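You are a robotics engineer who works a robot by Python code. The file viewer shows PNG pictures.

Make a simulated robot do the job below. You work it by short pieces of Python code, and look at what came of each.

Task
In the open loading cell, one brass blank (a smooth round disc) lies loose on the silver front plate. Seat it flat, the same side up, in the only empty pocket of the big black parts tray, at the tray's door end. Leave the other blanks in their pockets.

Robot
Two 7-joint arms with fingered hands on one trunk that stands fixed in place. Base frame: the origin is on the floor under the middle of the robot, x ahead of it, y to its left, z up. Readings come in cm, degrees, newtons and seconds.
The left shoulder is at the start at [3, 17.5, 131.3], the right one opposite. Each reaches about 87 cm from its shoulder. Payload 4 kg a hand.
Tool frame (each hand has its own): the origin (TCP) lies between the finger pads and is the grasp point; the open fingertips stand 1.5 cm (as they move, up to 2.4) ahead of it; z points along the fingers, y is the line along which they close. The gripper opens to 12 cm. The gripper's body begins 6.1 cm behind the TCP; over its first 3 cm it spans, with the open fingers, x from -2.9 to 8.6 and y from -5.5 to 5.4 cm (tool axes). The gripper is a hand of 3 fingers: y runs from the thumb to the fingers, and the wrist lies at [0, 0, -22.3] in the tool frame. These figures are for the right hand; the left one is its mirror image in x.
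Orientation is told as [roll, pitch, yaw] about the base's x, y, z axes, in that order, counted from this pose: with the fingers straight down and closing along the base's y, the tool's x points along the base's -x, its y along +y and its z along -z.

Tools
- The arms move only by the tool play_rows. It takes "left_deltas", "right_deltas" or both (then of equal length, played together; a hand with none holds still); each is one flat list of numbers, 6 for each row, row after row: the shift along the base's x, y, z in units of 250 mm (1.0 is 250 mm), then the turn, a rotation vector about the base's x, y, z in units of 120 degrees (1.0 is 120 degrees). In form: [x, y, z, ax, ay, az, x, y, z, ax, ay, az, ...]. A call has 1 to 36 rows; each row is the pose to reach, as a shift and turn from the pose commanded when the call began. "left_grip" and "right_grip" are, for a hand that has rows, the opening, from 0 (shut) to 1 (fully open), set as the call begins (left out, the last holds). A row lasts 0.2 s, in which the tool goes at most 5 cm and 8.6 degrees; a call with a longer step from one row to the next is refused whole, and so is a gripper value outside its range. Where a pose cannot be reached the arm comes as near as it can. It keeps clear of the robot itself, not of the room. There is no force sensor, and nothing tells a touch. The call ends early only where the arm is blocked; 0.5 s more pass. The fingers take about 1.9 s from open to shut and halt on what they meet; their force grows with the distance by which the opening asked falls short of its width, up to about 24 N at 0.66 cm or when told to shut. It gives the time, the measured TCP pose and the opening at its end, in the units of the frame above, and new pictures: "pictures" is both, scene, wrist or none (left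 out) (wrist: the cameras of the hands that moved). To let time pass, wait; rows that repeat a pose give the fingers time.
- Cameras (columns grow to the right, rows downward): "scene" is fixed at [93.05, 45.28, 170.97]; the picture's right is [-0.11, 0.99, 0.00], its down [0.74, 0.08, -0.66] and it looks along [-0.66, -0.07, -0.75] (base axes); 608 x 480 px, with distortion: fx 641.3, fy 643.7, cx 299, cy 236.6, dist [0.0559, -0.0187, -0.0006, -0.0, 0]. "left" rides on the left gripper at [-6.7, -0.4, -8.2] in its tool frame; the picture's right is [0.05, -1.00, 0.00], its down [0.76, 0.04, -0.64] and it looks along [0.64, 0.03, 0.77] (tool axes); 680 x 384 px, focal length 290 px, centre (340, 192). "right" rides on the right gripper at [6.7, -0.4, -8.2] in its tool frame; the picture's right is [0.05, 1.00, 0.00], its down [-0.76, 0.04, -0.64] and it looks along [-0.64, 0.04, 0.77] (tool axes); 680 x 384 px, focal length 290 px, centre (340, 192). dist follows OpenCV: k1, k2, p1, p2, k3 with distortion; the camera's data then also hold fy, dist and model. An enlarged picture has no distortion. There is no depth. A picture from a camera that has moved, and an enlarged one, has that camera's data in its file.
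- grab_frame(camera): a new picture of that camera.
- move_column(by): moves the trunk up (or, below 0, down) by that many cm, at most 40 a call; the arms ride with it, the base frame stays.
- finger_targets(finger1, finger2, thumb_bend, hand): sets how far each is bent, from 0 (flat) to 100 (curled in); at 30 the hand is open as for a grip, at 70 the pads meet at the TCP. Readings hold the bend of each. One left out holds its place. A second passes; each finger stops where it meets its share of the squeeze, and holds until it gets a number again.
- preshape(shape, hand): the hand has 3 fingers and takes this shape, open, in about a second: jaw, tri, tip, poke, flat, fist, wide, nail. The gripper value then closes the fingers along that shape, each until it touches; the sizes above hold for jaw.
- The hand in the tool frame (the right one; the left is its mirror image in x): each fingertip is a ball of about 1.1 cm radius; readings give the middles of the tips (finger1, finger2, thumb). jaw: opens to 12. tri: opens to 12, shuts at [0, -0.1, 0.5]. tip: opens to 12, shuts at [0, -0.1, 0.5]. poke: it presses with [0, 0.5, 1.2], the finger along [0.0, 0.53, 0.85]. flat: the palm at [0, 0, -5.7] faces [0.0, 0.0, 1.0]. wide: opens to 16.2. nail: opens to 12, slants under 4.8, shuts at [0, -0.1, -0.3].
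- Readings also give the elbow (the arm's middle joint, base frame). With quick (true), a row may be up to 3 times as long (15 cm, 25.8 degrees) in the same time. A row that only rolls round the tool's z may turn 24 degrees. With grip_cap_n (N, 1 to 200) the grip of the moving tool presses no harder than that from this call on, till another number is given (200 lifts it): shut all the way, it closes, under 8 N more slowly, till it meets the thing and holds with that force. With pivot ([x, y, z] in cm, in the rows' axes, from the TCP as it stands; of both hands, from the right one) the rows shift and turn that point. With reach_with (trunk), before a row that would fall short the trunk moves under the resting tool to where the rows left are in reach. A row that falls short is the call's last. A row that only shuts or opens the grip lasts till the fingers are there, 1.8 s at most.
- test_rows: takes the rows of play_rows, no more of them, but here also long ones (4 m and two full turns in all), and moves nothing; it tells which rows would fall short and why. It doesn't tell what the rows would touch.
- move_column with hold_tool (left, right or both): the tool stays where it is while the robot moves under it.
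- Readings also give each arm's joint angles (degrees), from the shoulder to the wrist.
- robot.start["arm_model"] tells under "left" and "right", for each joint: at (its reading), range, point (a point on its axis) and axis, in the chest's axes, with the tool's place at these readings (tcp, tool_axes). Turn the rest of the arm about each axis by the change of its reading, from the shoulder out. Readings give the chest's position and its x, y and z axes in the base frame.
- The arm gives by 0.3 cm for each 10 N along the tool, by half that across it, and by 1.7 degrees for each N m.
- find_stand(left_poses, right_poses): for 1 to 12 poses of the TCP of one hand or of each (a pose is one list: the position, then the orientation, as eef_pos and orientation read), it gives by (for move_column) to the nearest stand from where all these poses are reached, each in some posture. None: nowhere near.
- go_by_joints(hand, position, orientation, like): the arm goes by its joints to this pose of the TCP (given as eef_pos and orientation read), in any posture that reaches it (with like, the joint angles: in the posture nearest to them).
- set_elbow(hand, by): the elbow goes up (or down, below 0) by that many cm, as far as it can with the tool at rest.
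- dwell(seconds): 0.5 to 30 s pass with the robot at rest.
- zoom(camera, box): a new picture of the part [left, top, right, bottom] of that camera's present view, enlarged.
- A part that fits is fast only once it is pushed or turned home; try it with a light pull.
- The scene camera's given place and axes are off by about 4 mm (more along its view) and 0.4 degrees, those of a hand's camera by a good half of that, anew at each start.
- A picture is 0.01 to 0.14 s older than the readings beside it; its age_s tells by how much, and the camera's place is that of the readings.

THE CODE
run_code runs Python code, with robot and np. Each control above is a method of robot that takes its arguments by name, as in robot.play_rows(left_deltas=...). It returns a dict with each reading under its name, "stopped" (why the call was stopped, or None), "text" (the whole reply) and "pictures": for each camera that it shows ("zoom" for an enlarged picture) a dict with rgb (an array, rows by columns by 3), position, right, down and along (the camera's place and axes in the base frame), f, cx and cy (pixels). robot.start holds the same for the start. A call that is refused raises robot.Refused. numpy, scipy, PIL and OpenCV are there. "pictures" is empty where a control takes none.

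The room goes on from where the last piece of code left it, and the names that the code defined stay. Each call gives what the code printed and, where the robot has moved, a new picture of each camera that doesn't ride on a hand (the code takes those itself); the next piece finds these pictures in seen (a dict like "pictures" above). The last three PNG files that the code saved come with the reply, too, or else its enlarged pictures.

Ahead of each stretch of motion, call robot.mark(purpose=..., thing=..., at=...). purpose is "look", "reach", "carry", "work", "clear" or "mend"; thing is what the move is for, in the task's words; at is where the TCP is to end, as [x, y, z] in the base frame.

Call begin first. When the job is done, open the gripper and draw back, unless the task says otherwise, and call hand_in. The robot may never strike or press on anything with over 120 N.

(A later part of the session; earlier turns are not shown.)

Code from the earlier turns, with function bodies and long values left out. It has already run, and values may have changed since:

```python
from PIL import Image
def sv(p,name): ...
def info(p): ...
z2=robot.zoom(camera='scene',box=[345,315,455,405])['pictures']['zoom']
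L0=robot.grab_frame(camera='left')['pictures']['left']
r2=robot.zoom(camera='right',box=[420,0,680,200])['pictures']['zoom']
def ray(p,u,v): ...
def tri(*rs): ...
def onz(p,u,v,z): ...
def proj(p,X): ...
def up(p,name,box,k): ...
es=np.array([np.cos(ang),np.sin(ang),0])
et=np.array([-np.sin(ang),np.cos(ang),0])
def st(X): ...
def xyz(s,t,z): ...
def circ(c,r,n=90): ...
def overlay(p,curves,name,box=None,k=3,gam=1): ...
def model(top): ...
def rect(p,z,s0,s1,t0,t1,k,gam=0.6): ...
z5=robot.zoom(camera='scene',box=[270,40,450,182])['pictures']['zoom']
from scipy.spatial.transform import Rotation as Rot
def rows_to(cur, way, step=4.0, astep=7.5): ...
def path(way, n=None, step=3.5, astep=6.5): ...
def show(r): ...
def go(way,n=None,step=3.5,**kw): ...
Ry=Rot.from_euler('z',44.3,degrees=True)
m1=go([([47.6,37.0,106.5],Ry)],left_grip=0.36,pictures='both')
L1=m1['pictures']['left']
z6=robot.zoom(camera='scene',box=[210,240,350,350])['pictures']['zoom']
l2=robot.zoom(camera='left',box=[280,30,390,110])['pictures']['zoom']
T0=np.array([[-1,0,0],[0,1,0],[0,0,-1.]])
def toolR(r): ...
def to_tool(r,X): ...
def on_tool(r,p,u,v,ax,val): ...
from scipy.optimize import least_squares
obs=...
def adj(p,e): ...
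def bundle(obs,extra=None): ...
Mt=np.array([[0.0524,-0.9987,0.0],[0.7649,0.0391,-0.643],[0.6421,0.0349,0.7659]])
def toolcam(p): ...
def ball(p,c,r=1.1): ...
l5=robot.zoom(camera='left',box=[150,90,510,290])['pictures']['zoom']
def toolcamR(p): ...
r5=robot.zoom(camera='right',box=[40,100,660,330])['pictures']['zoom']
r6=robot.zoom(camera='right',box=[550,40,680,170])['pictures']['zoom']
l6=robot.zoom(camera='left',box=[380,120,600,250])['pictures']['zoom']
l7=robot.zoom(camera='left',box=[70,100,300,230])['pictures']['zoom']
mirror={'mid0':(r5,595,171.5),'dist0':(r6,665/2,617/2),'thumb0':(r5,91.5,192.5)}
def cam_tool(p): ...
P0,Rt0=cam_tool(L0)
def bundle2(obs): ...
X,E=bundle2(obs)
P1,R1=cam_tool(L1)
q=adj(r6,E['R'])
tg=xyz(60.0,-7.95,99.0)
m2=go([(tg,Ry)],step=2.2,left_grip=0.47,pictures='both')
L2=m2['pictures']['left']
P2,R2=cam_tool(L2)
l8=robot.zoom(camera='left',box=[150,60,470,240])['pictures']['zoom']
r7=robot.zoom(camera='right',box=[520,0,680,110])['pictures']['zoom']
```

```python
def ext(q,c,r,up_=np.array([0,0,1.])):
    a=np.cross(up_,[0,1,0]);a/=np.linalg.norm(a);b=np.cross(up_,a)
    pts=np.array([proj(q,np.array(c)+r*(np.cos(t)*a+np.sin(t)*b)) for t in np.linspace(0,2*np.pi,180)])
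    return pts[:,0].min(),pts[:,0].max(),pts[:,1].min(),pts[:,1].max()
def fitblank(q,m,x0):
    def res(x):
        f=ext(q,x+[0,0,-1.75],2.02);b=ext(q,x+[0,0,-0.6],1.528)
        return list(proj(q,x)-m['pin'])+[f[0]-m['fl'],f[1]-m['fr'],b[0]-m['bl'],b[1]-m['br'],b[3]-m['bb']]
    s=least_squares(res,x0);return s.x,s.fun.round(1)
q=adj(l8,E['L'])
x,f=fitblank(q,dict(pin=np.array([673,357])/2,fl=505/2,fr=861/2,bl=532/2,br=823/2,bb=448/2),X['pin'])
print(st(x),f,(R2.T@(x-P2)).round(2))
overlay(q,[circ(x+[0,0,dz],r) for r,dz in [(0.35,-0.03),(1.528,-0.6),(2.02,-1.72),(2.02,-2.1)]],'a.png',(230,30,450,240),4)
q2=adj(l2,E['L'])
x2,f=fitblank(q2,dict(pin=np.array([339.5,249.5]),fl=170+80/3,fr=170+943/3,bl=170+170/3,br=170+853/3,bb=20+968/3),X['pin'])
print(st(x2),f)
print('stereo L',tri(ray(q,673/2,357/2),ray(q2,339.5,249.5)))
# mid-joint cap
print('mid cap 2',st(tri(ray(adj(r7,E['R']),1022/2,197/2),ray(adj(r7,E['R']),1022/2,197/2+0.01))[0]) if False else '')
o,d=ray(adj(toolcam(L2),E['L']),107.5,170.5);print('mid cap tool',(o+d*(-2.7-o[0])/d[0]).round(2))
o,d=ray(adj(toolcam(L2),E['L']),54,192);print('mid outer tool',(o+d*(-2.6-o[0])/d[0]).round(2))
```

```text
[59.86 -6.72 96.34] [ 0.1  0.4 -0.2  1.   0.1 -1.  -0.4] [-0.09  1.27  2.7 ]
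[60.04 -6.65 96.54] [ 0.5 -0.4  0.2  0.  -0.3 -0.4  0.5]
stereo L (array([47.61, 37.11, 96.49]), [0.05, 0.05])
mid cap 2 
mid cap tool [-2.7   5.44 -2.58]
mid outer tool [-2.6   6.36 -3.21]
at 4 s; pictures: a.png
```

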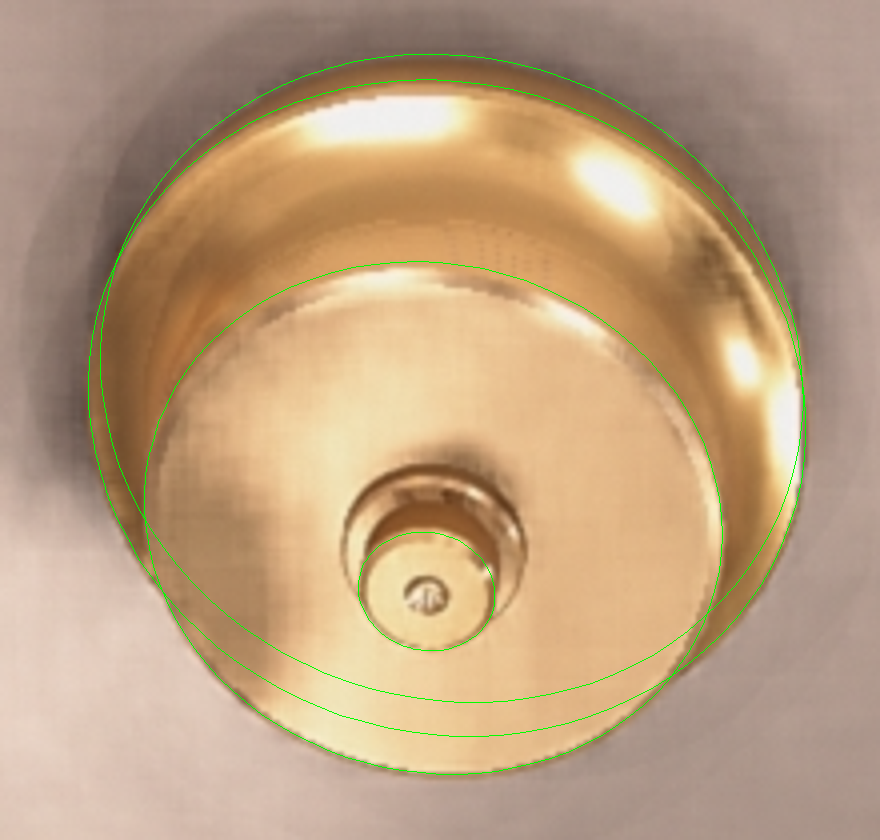

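```python
m3=go([(xyz(60.08,-8.17,96.35),Ry)],n=3,pictures='wrist')
L3=m3['pictures']['left'];P3,R3=cam_tool(L3);print(st(P3),Rot.from_matrix(R3@T0.T).as_euler('xyz',degrees=True))
l9=robot.zoom(camera='left',box=[150,80,470,260])['pictures']['zoom'];up(l9,'a.png',(0,0,680,384),2)
r8=robot.zoom(camera='right',box=[520,0,680,110])['pictures']['zoom'];up(r8,'b.png',(0,0,680,384),2)
z7=robot.zoom(camera='scene',box=[215,300,345,400])['pictures']['zoom'];sv(z7,'c.png')
```

```text
stopped None
time_s 5.2
left_eef_pos [48.67, 36.04, 96.34]
left_orientation [-0.2, 0.0, 44.4]
left_finger_gap 5.64
left_bend [51.0, 51.0, 51.0]
left_fingertips [[-1.5, 3.91, 0.59], [1.43, 3.89, 0.56], [-0.11, -4.05, 0.26]]
left_elbow [31.73, 29.5, 143.66]
left_joint angles [11.2, 56.1, -21.5, 88.8, -1.0, 29.0, 112.9]
[60.02 -8.04 96.45] [-2.56788628e-01 -3.27803648e-03  4.43098660e+01]
at 5 s; pictures: scene, a.png, b.png, c.png
```

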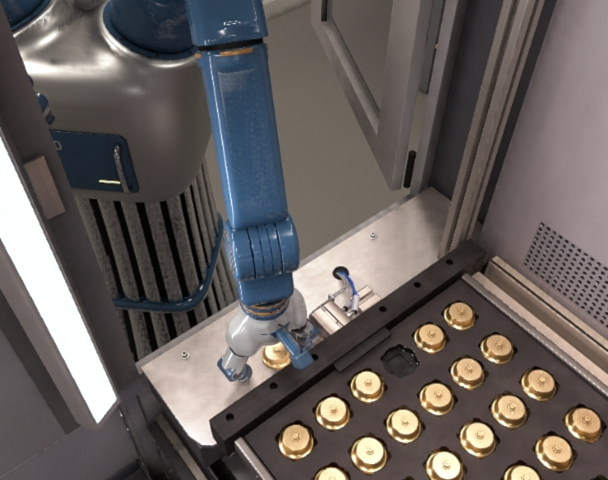

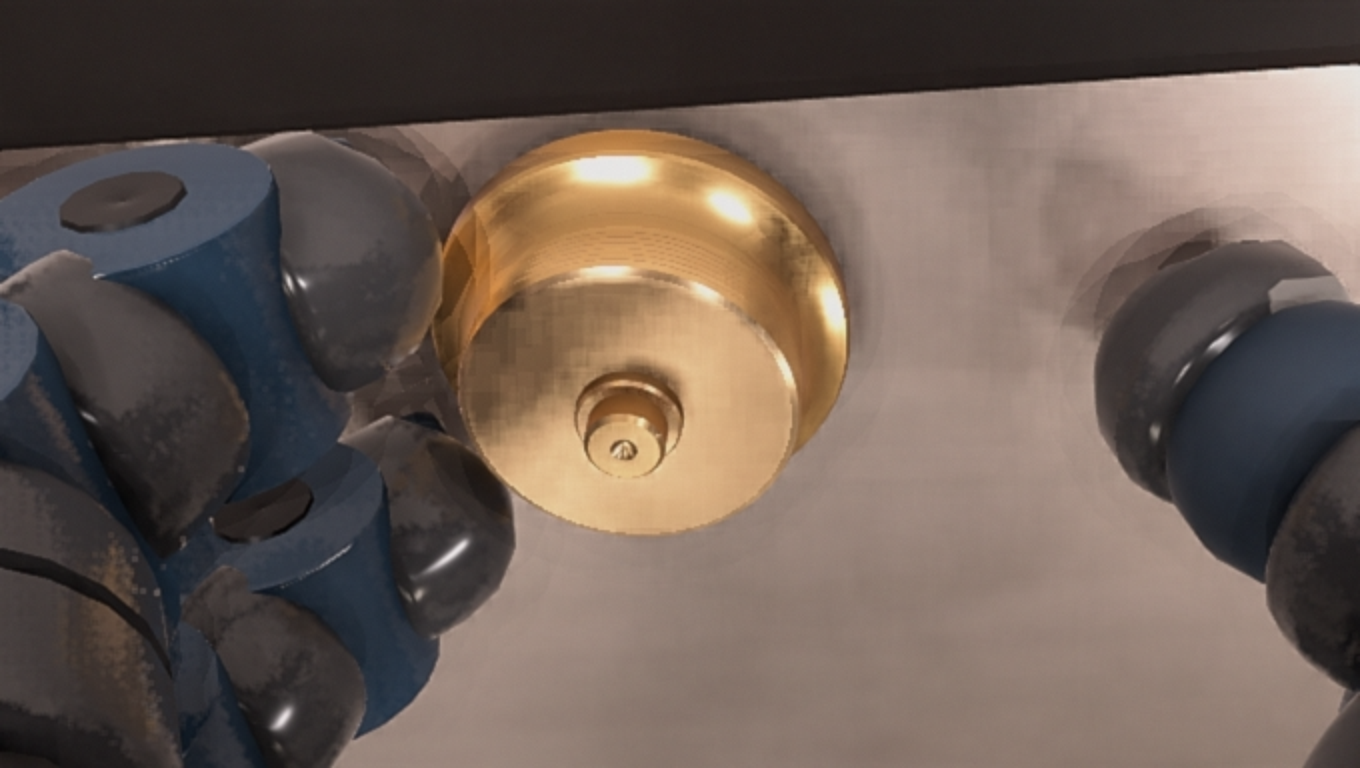

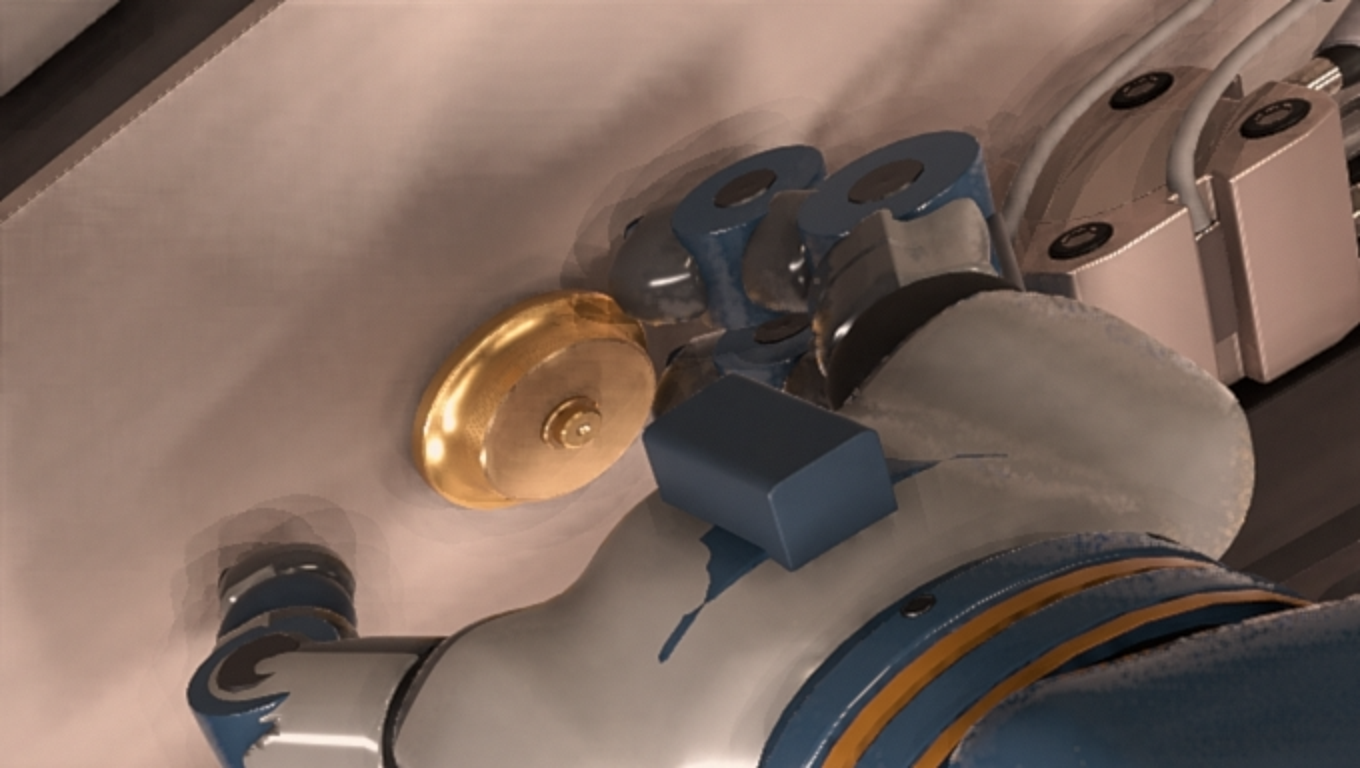

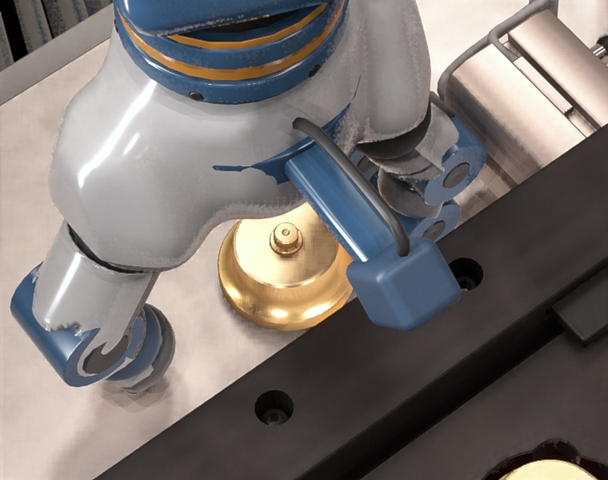

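```python
m4=robot.play_rows(left_deltas=[0,0,0,0,0,0],left_grip=0.0,grip_cap_n=10,pictures='wrist');show(m4)
L4=m4['pictures']['left'];P4,R4=cam_tool(L4);print(st(P4),Rot.from_matrix(R4@T0.T).as_euler('xyz',degrees=True))
l10=robot.zoom(camera='left',box=[210,90,470,240])['pictures']['zoom'];up(l10,'a.png',(0,0,680,384),2)
r9=robot.zoom(camera='right',box=[510,20,630,100])['pictures']['zoom'];up(r9,'b.png',(0,0,680,384),2)
z8=robot.zoom(camera='scene',box=[215,310,315,390])['pictures']['zoom'];sv(z8,'c.png')
```

```text
stopped None
time_s 7.5
left_eef_pos [48.63, 36.03, 96.37]
left_orientation [-0.1, 0.0, 44.4]
left_finger_gap 2.23
left_bend [62.0, 62.0, 62.0]
left_fingertips [[-1.69, 2.16, 0.42], [1.62, 2.24, 0.47], [0.04, -2.35, 0.19]]
left_elbow [31.73, 29.42, 143.9]
left_joint angles [11.1, 56.1, -21.6, 88.8, -1.1, 29.1, 112.9]
[59.92 -7.99 96.53] [-1.30870684e-01  1.60207825e-02  4.41650838e+01]
at 7 s; pictures: scene, a.png, b.png, c.png
```

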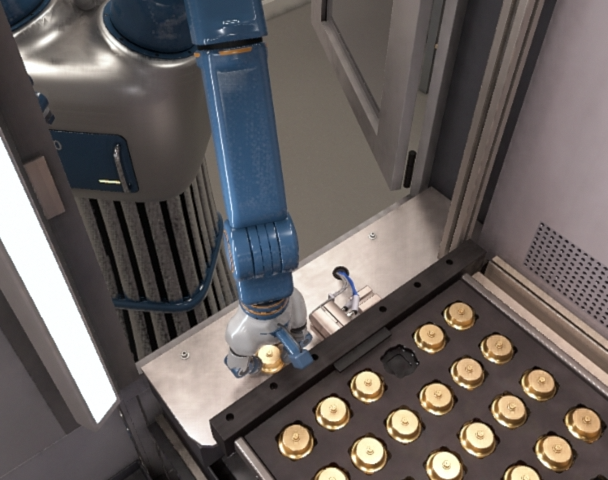

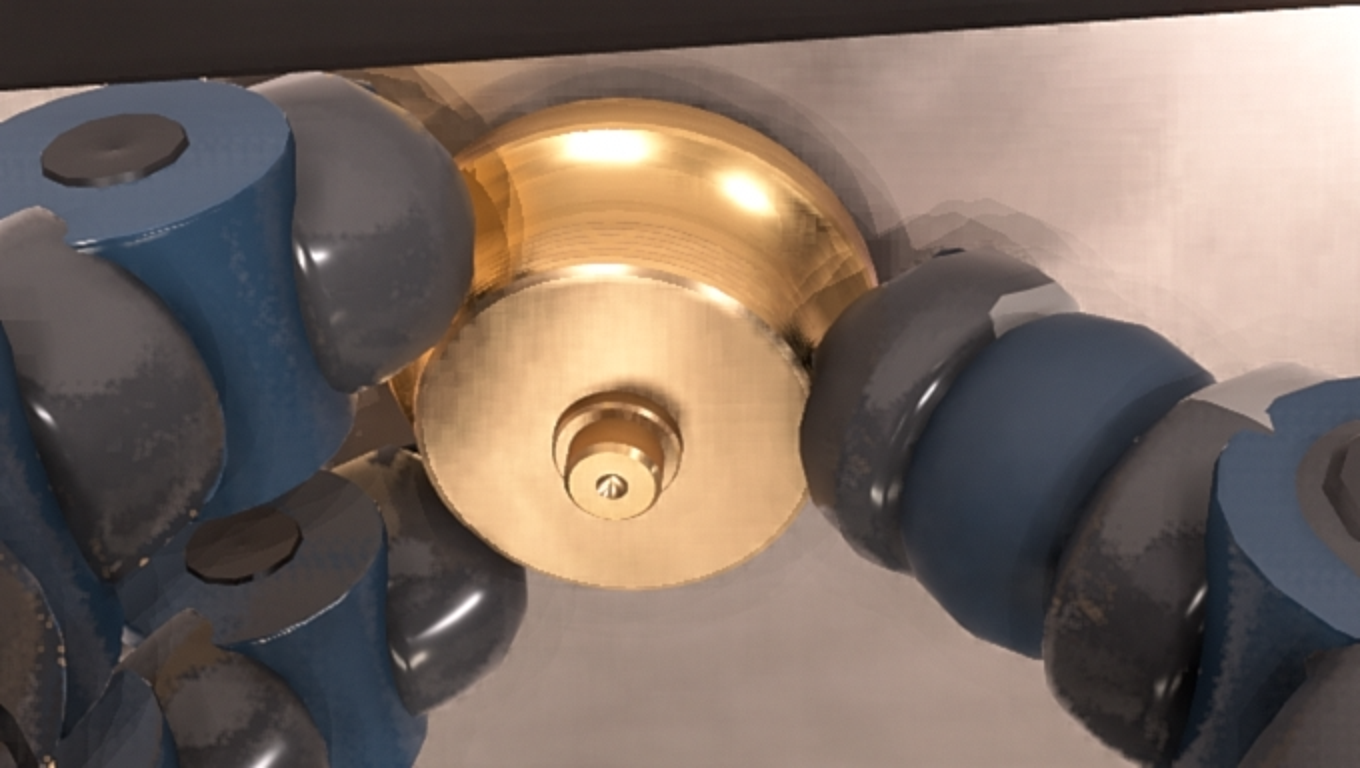

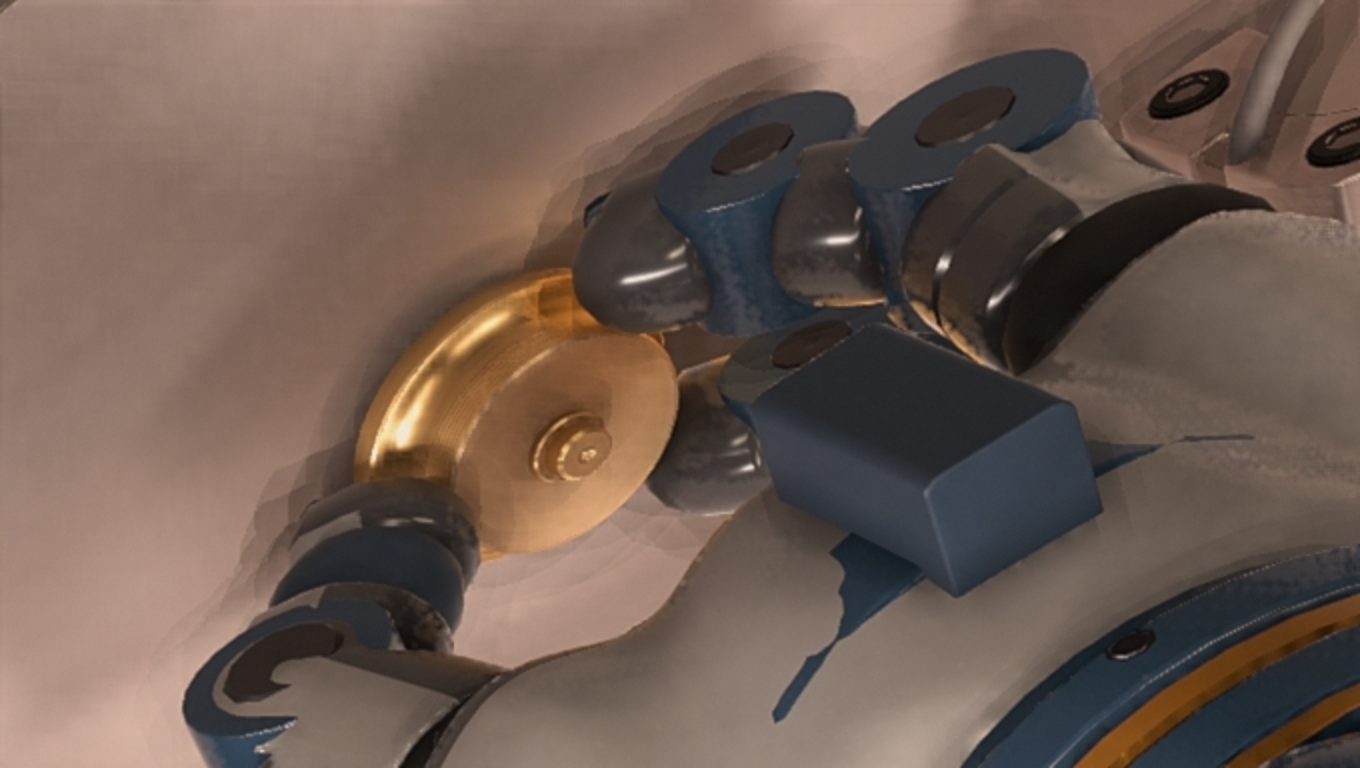

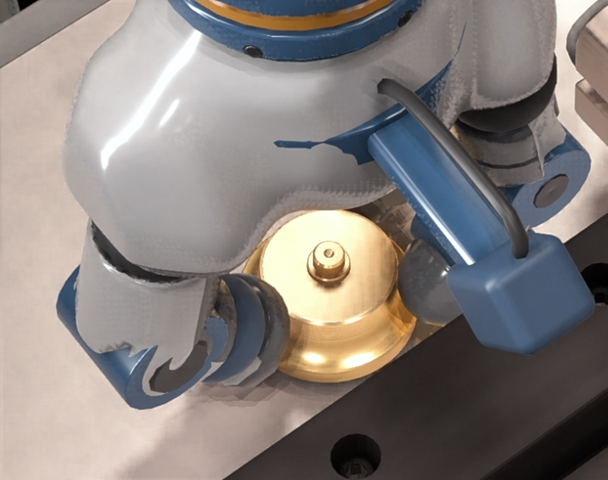

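```python
robot.mark(purpose='carry',thing='loose brass blank',at=[float(v) for v in xyz(72.4,3.8,100.8).round(1)])
m5=go([(xyz(60.08,-8.3,104.8),Ry)],n=6,pictures='wrist')
L5=m5['pictures']['left'];P5,R5=cam_tool(L5);print(st(P5),Rot.from_matrix(R5@T0.T).as_euler('xyz',degrees=True))
l11=robot.zoom(camera='left',box=[210,90,470,240])['pictures']['zoom'];up(l11,'a.png',(0,0,680,384),2)
z9=robot.zoom(camera='scene',box=[205,270,315,360])['pictures']['zoom'];sv(z9,'c.png')
```

```text
stopped None
time_s 9.2
left_eef_pos [48.61, 36.06, 104.68]
left_orientation [-0.2, 0.0, 44.4]
left_finger_gap 2.19
left_bend [63.0, 63.0, 62.0]
left_fingertips [[-1.74, 2.05, 0.51], [1.64, 2.07, 0.46], [-0.06, -2.18, 0.22]]
left_elbow [28.8, 28.89, 149.39]
left_joint angles [6.5, 45.3, -23.3, 92.8, -3.3, 36.4, 114.6]
[ 60.08  -8.16 104.75] [-3.29544870e-01 -4.36872759e-02  4.42130812e+01]
at 9 s; pictures: scene, a.png, c.png
```

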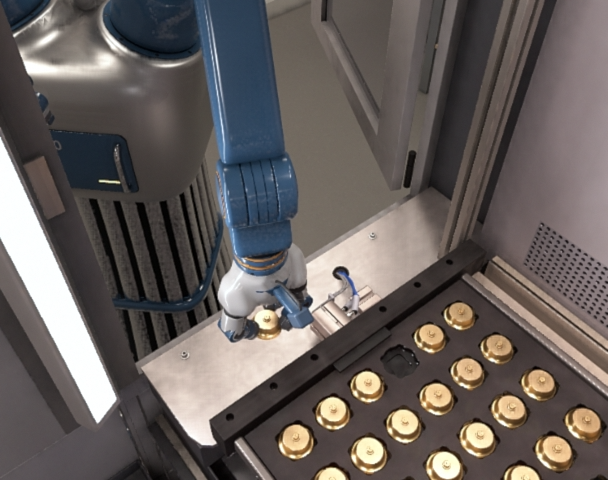

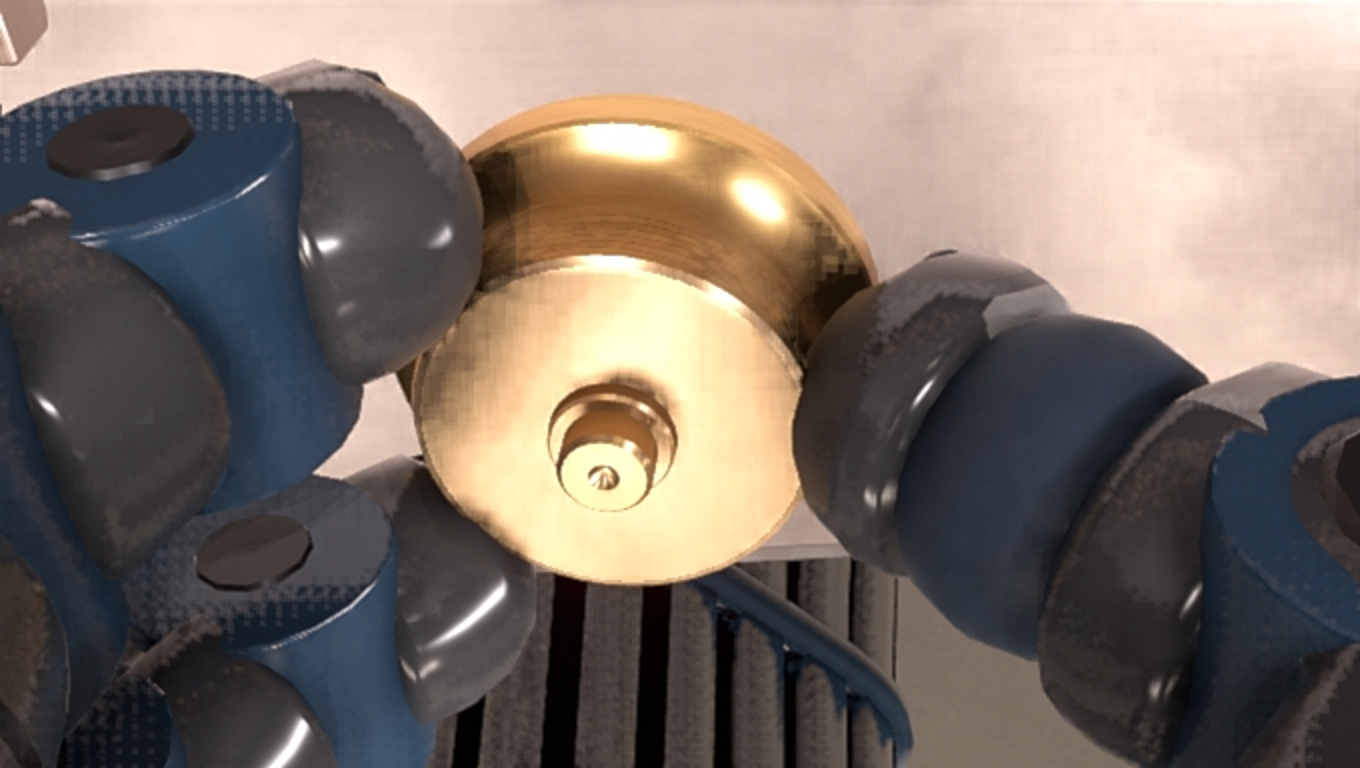

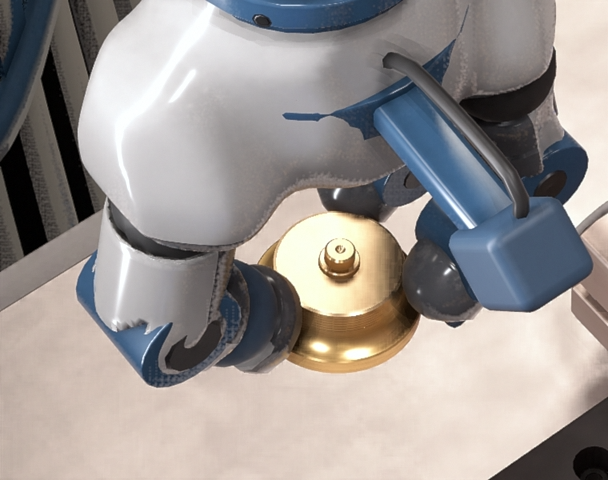

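```python
from scipy.ndimage import map_coordinates,gaussian_filter
def projN(q,Xs):
    d=np.array(Xs)-q['position'];w=d@q['along']
    return np.stack([q['cx']+q['f']*(d@q['right'])/w,q['cy']+q['f']*(d@q['down'])/w],1)
def ring(x,r,dz,n=720):
    Rm=Rot.from_rotvec([x[3],x[4],0],degrees=True).as_matrix();a=np.linspace(0,2*np.pi,n)
    return x[:3]+np.stack([r*np.cos(a),r*np.sin(a),dz+0*a],1)@Rm.T
def fit5(views,x0):
    def res(x):
        out=[]
        for q,pin,curves in views:
            out+=list((proj(q,x[:3])-pin)*1.5)
            for (r,dz),pts in curves:
                c=projN(q,ring(x,r,dz));cen=c.mean(0)
                for p in pts:
                    d=np.linalg.norm(c-p,axis=1);i=d.argmin();t=c[(i+1)%719]-c[i-1];t/=np.linalg.norm(t)
                    out.append(t[0]*(p-c[i])[1]-t[1]*(p-c[i])[0])
        return out
    s=least_squares(res,x0,diff_step=1e-5);return s.x,np.sqrt(np.mean(s.fun**2))
H=lambda l:np.array(l,float)/2
v11=(adj(l11,E['L']),H((602,477)),[((1.528,-0.6),H([(600,254),(500,282),(413,410),(450,495),(520,555),(635,585),(720,566),(780,523),(700,276),(770,328)])),((2.02,-2.1),H([(625,94),(520,120),(470,156),(720,111),(800,164),(850,222)]))])
v10=(adj(l10,E['L']),H((611,486)),[((1.528,-0.6),H([(605,263),(500,291),(414,420),(450,503),(520,563),(640,590),(720,572),(780,529),(700,281),(770,330)])),((2.02,-2.1),H([(620,97),(520,120),(470,153),(720,116),(800,170),(850,230)]))])
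for v,P,R,n in [(v10,P4,R4,'a.png'),(v11,P5,R5,'b.png')]:
    x,e=fit5([v],np.array([*P,0.1,0.1]));base=ring(x,0,-2.1,2)[0];tilt=np.array([x[3],x[4],0])
    print('pin tool',(R.T@(x[:3]-P)).round(2),'base tool',(R.T@(base-P)).round(2),'tilt about s,t',(tilt@es).round(1),(tilt@et).round(1),e)
    overlay(v[0],[ring(x,r,dz,90) for r,dz in [(0.35,-0.03),(0.5,-0.45),(1.528,-0.6),(2.02,-1.72),(2.02,-2.1)]],n,(180,30,460,310),4)
x11=x
# pocket from the scene camera
qs=adj(z2,E['S'])
zt=X['b2'][2]-1.25
rect(qs,zt,68,77,-0.5,8.5,100).save('c.png');print(zt)
```

```text
pin tool [0.18 0.41 0.09] base tool [0.19 0.31 2.19] tilt about s,t -3.0 0.2 1.2858702862255162
pin tool [0.17 0.47 0.18] base tool [0.22 0.26 2.27] tilt about s,t -6.3 1.4 1.4250162492942842
98.83176754924821
at 9 s; pictures: a.png, b.png, c.png
```

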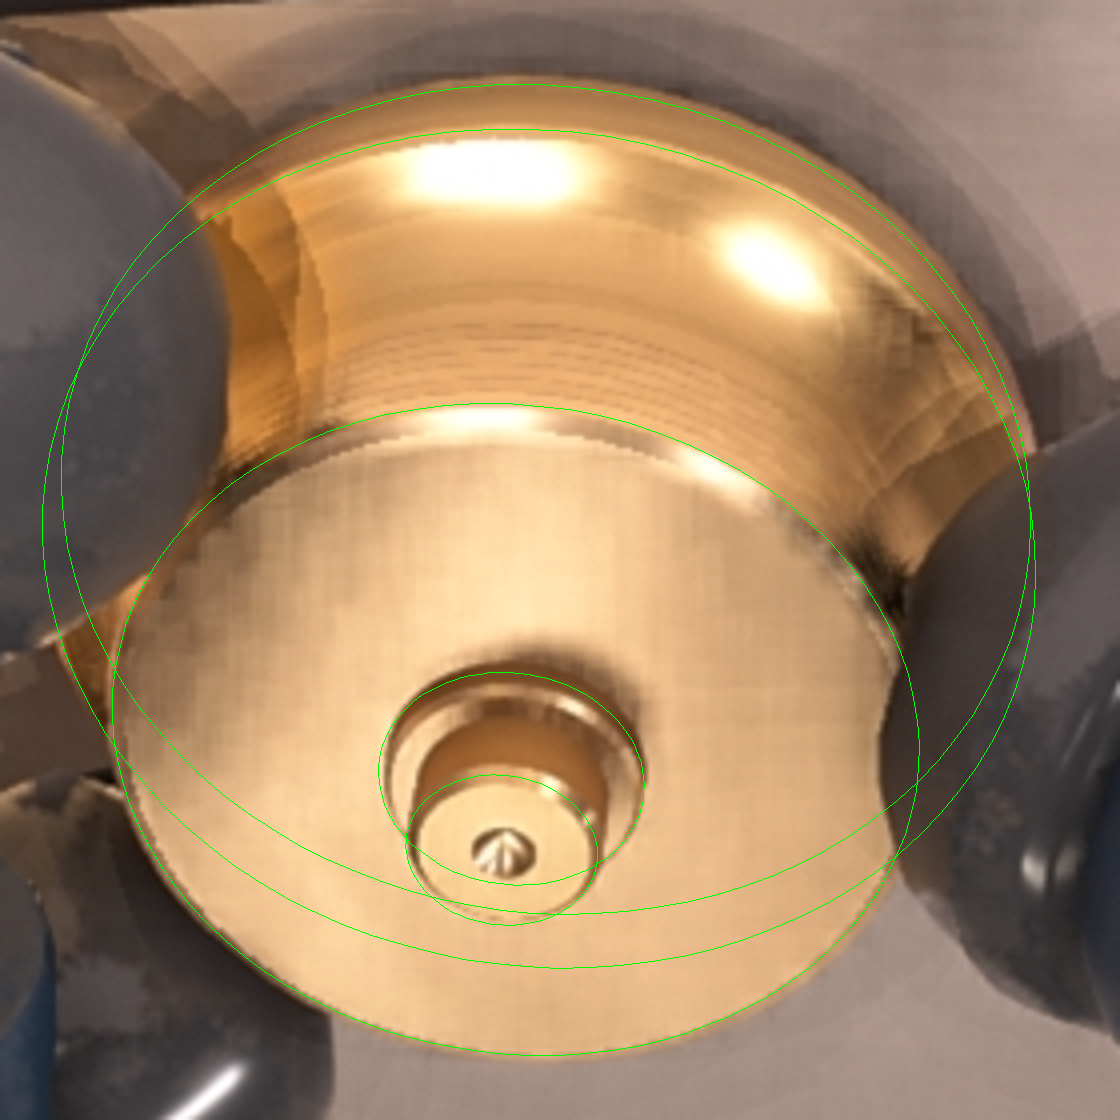

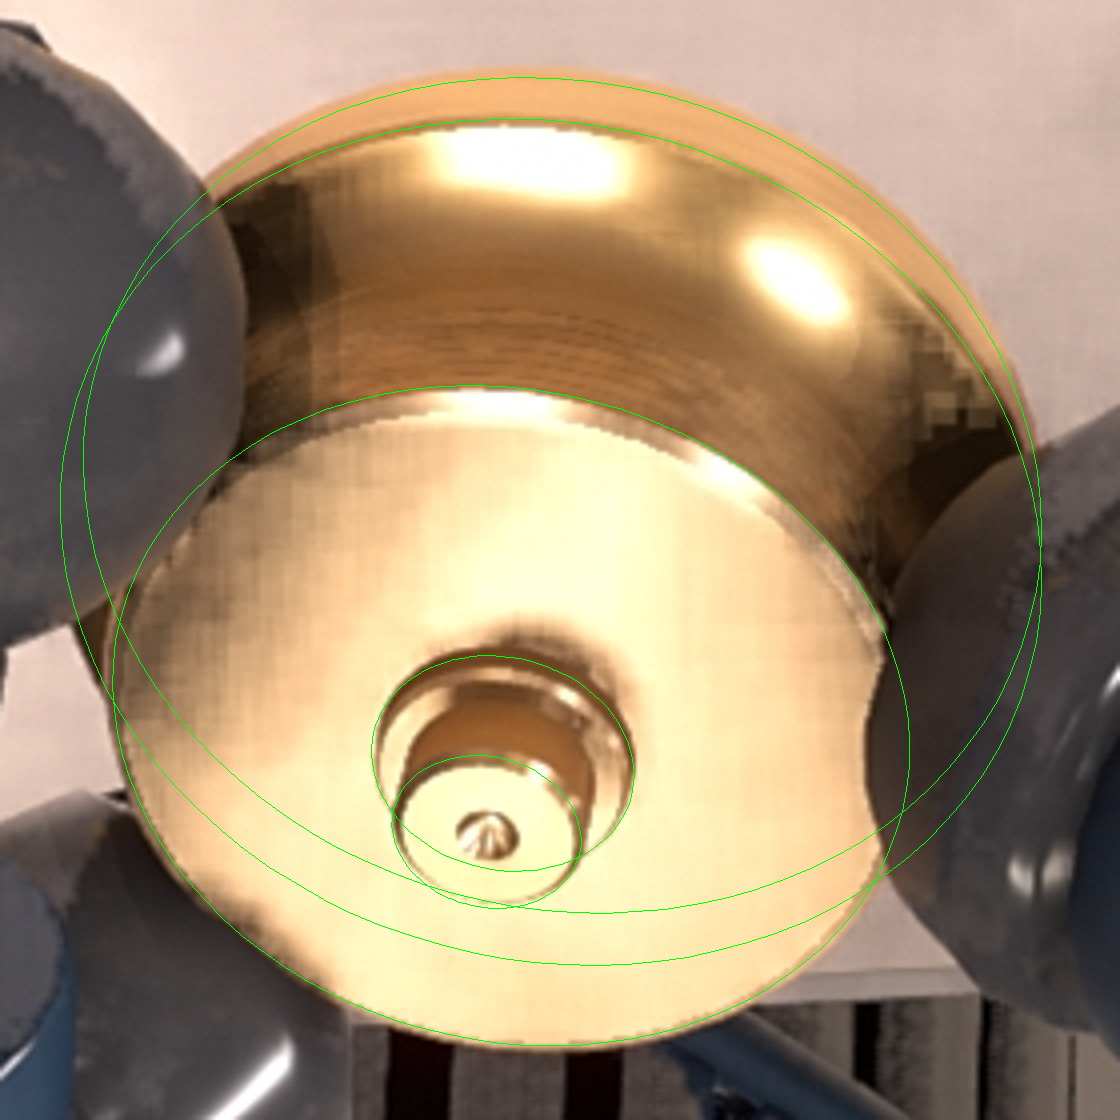

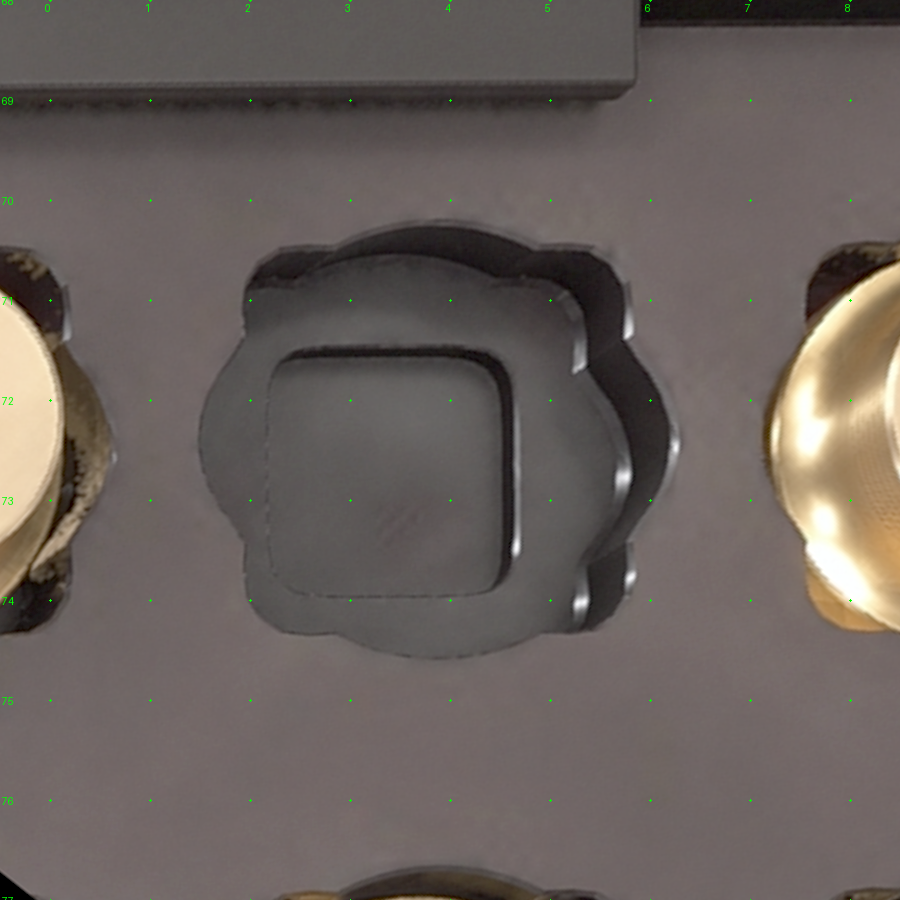

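```python
Rp=Rot.from_rotvec(4.5*es,degrees=True)*Ry
off=Rp.as_matrix()@T0@np.array([0.2,0.27,2.25]);print(st(off))
tg=xyz(72.4,3.89,102.3)-off;print(st(tg))
m6=go([(tg,Rp)],n=9,pictures='wrist')
L6=m6['pictures']['left'];P6,R6=cam_tool(L6);print(st(P6),Rot.from_matrix(R6@T0.T).as_euler('xyz',degrees=True))
sv(L6,'l.png')
l12=robot.zoom(camera='left',box=[190,40,500,230])['pictures']['zoom'];up(l12,'a.png',(0,0,680,384),2)
z10=robot.zoom(camera='scene',box=[345,295,465,390])['pictures']['zoom'];up(z10,'c.png',(0,0,608,480),2)
```

```text
[-0.2   0.45 -2.22]
[ 72.6    3.44 104.52]
stopped None
time_s 11.6
left_eef_pos [49.44, 53.11, 104.48]
left_orientation [4.7, 0.2, 44.4]
left_finger_gap 2.1
left_bend [63.0, 63.0, 62.0]
left_fingertips [[-1.74, 2.05, 0.51], [1.64, 2.07, 0.46], [0.02, -2.27, 0.33]]
left_elbow [29.2, 35.47, 142.03]
left_joint angles [24.3, 55.8, -23.2, 60.0, -2.0, 55.1, 100.0]
[ 72.54   3.52 104.66] [ 4.5852152   0.14216757 44.33466007]
at 12 s; pictures: scene, l.png, a.png, c.png
```

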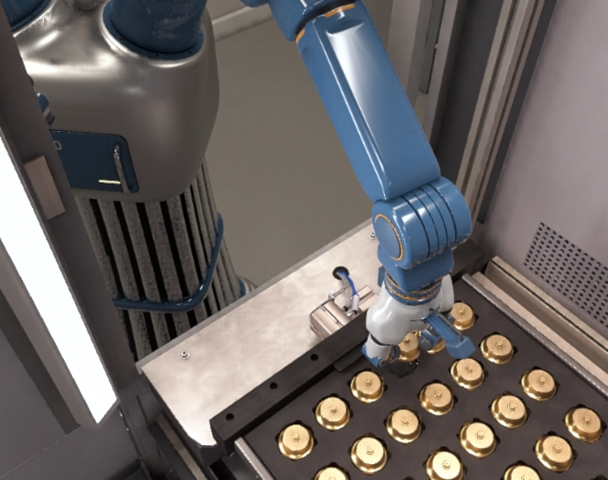

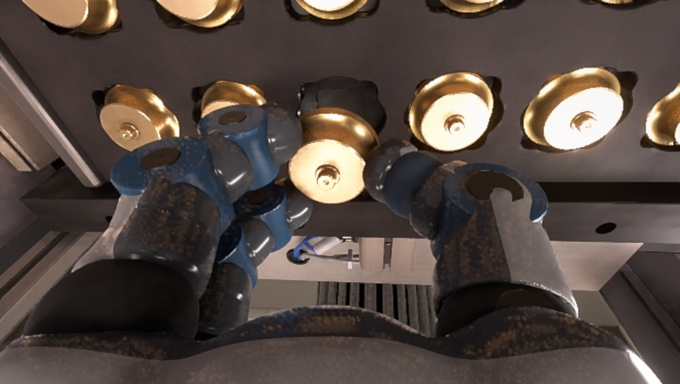

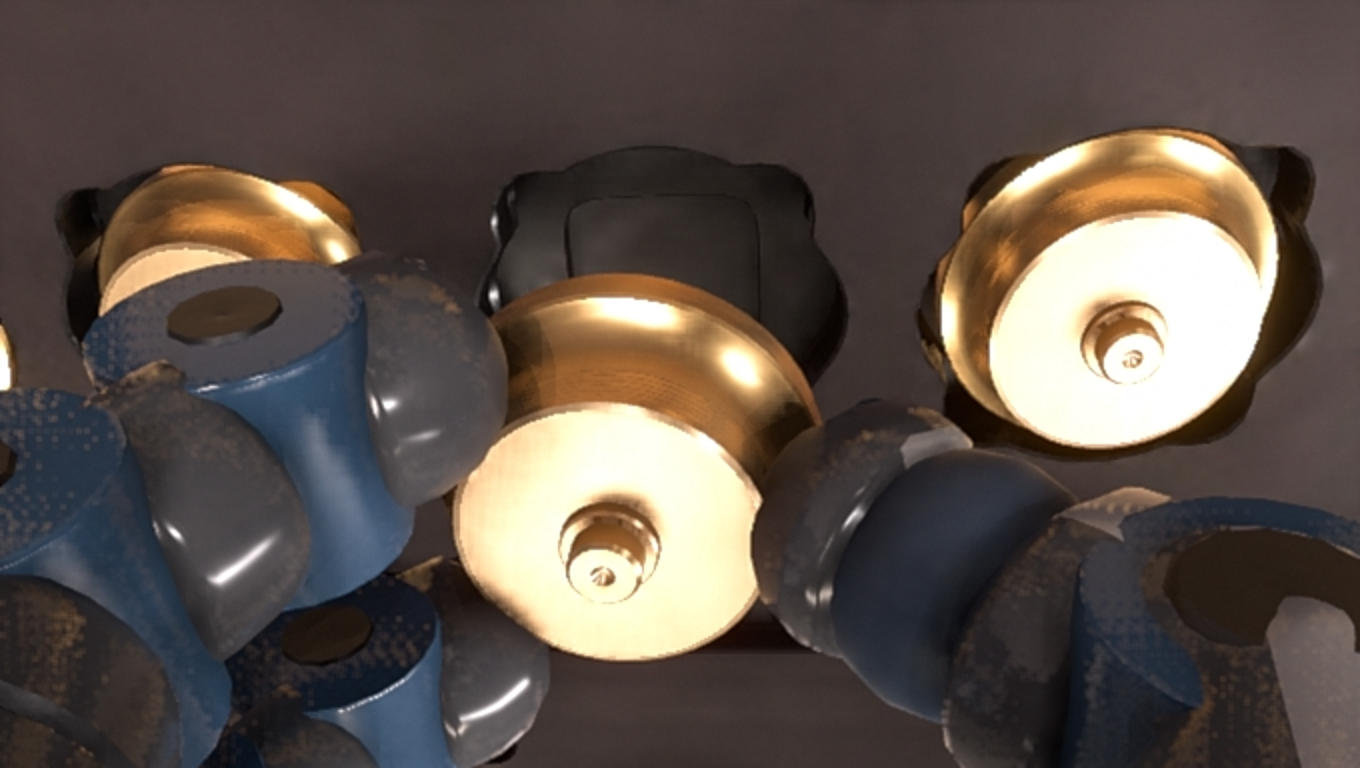

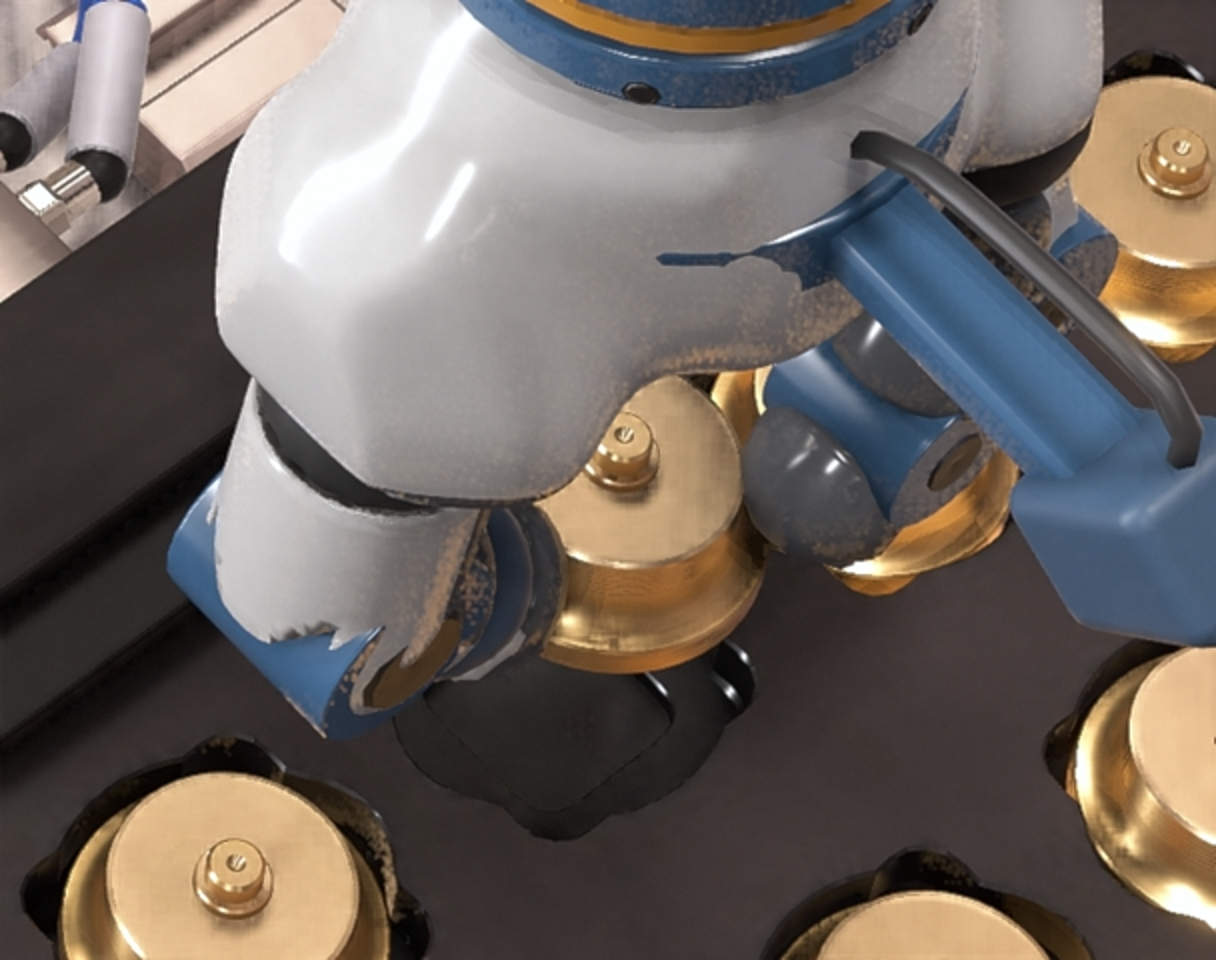

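```python
ql=adj(l12,E['L']);qs10=adj(z10,E['S'])
a=rect(ql,98.83,68.5,76,-5.5,13,70,0.5);b=rect(qs,98.83,68.5,76,-5.5,13,70,0.5)
im=Image.new('RGB',(a.width,a.height*2));im.paste(a,(0,0));im.paste(b,(0,a.height));im.save('a.png')
print('b2 pin',[ (st(v[0]),v[1]) for v in [tri(ray(ql,1132/2,359/2),ray(qs10,236/2,863/2),ray(adj(r2,E['R']),618,222))]])
v12=(ql,H((602,576)),[((1.528,-0.6),H([(600,401),(520,421),(453,520),(480,590),(540,640),(625,662),(700,645),(745,610),(680,420),(735,460)])),((2.02,-2.1),H([(620,273),(540,290),(500,312),(700,288),(760,328),(800,378)]))])
vs=(qs10,H((624,435)),[((1.528,-0.6),H([(640,567),(700,548),(738,505),(742,450),(715,405),(570,555)])),((2.02,-2.1),H([(630,674),(570,668),(690,658),(740,618),(762,575)]))])
for views in ([v12],[v12,vs]):
    x,e=fit5(views,np.array([*P6,0.1,0.1]));base=ring(x,0,-2.1,2)[0];tilt=np.array([x[3],x[4],0])
    print('pin',st(x[:3]),'base',st(base),'base tool',(R6.T@(base-P6)).round(2),'tilt about s,t',(tilt@es).round(1),(tilt@et).round(1),e)
    if len(views)==1: x12=x
mod=[ring(x12,r,dz,90) for r,dz in [(0.35,-0.03),(0.5,-0.45),(1.528,-0.6),(2.02,-1.72),(2.02,-2.1)]]
overlay(ql,mod+[circ(xyz(72.4,3.89,98.83),2.18)],'b.png',(200,50,460,350),4,0.6)
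overlay(qs10,mod+[circ(xyz(72.4,3.89,98.83),2.18)],'c.png',(180,170,420,430),4,0.6)
```

```text
b2 pin [(array([ 72.35,  -1.76, 100.14]), [0.1, 0.09, 0.04])]
pin [ 72.42   3.97 104.56] base [ 72.39   3.93 102.46] base tool [0.15 0.23 2.23] tilt about s,t -1.1 0.7 0.9545252662089246
pin [ 72.52   3.9  104.59] base [ 72.46   3.92 102.49] base tool [0.08 0.22 2.2 ] tilt about s,t 0.6 1.7 4.533765881845808
at 12 s; pictures: a.png, b.png, c.png
```

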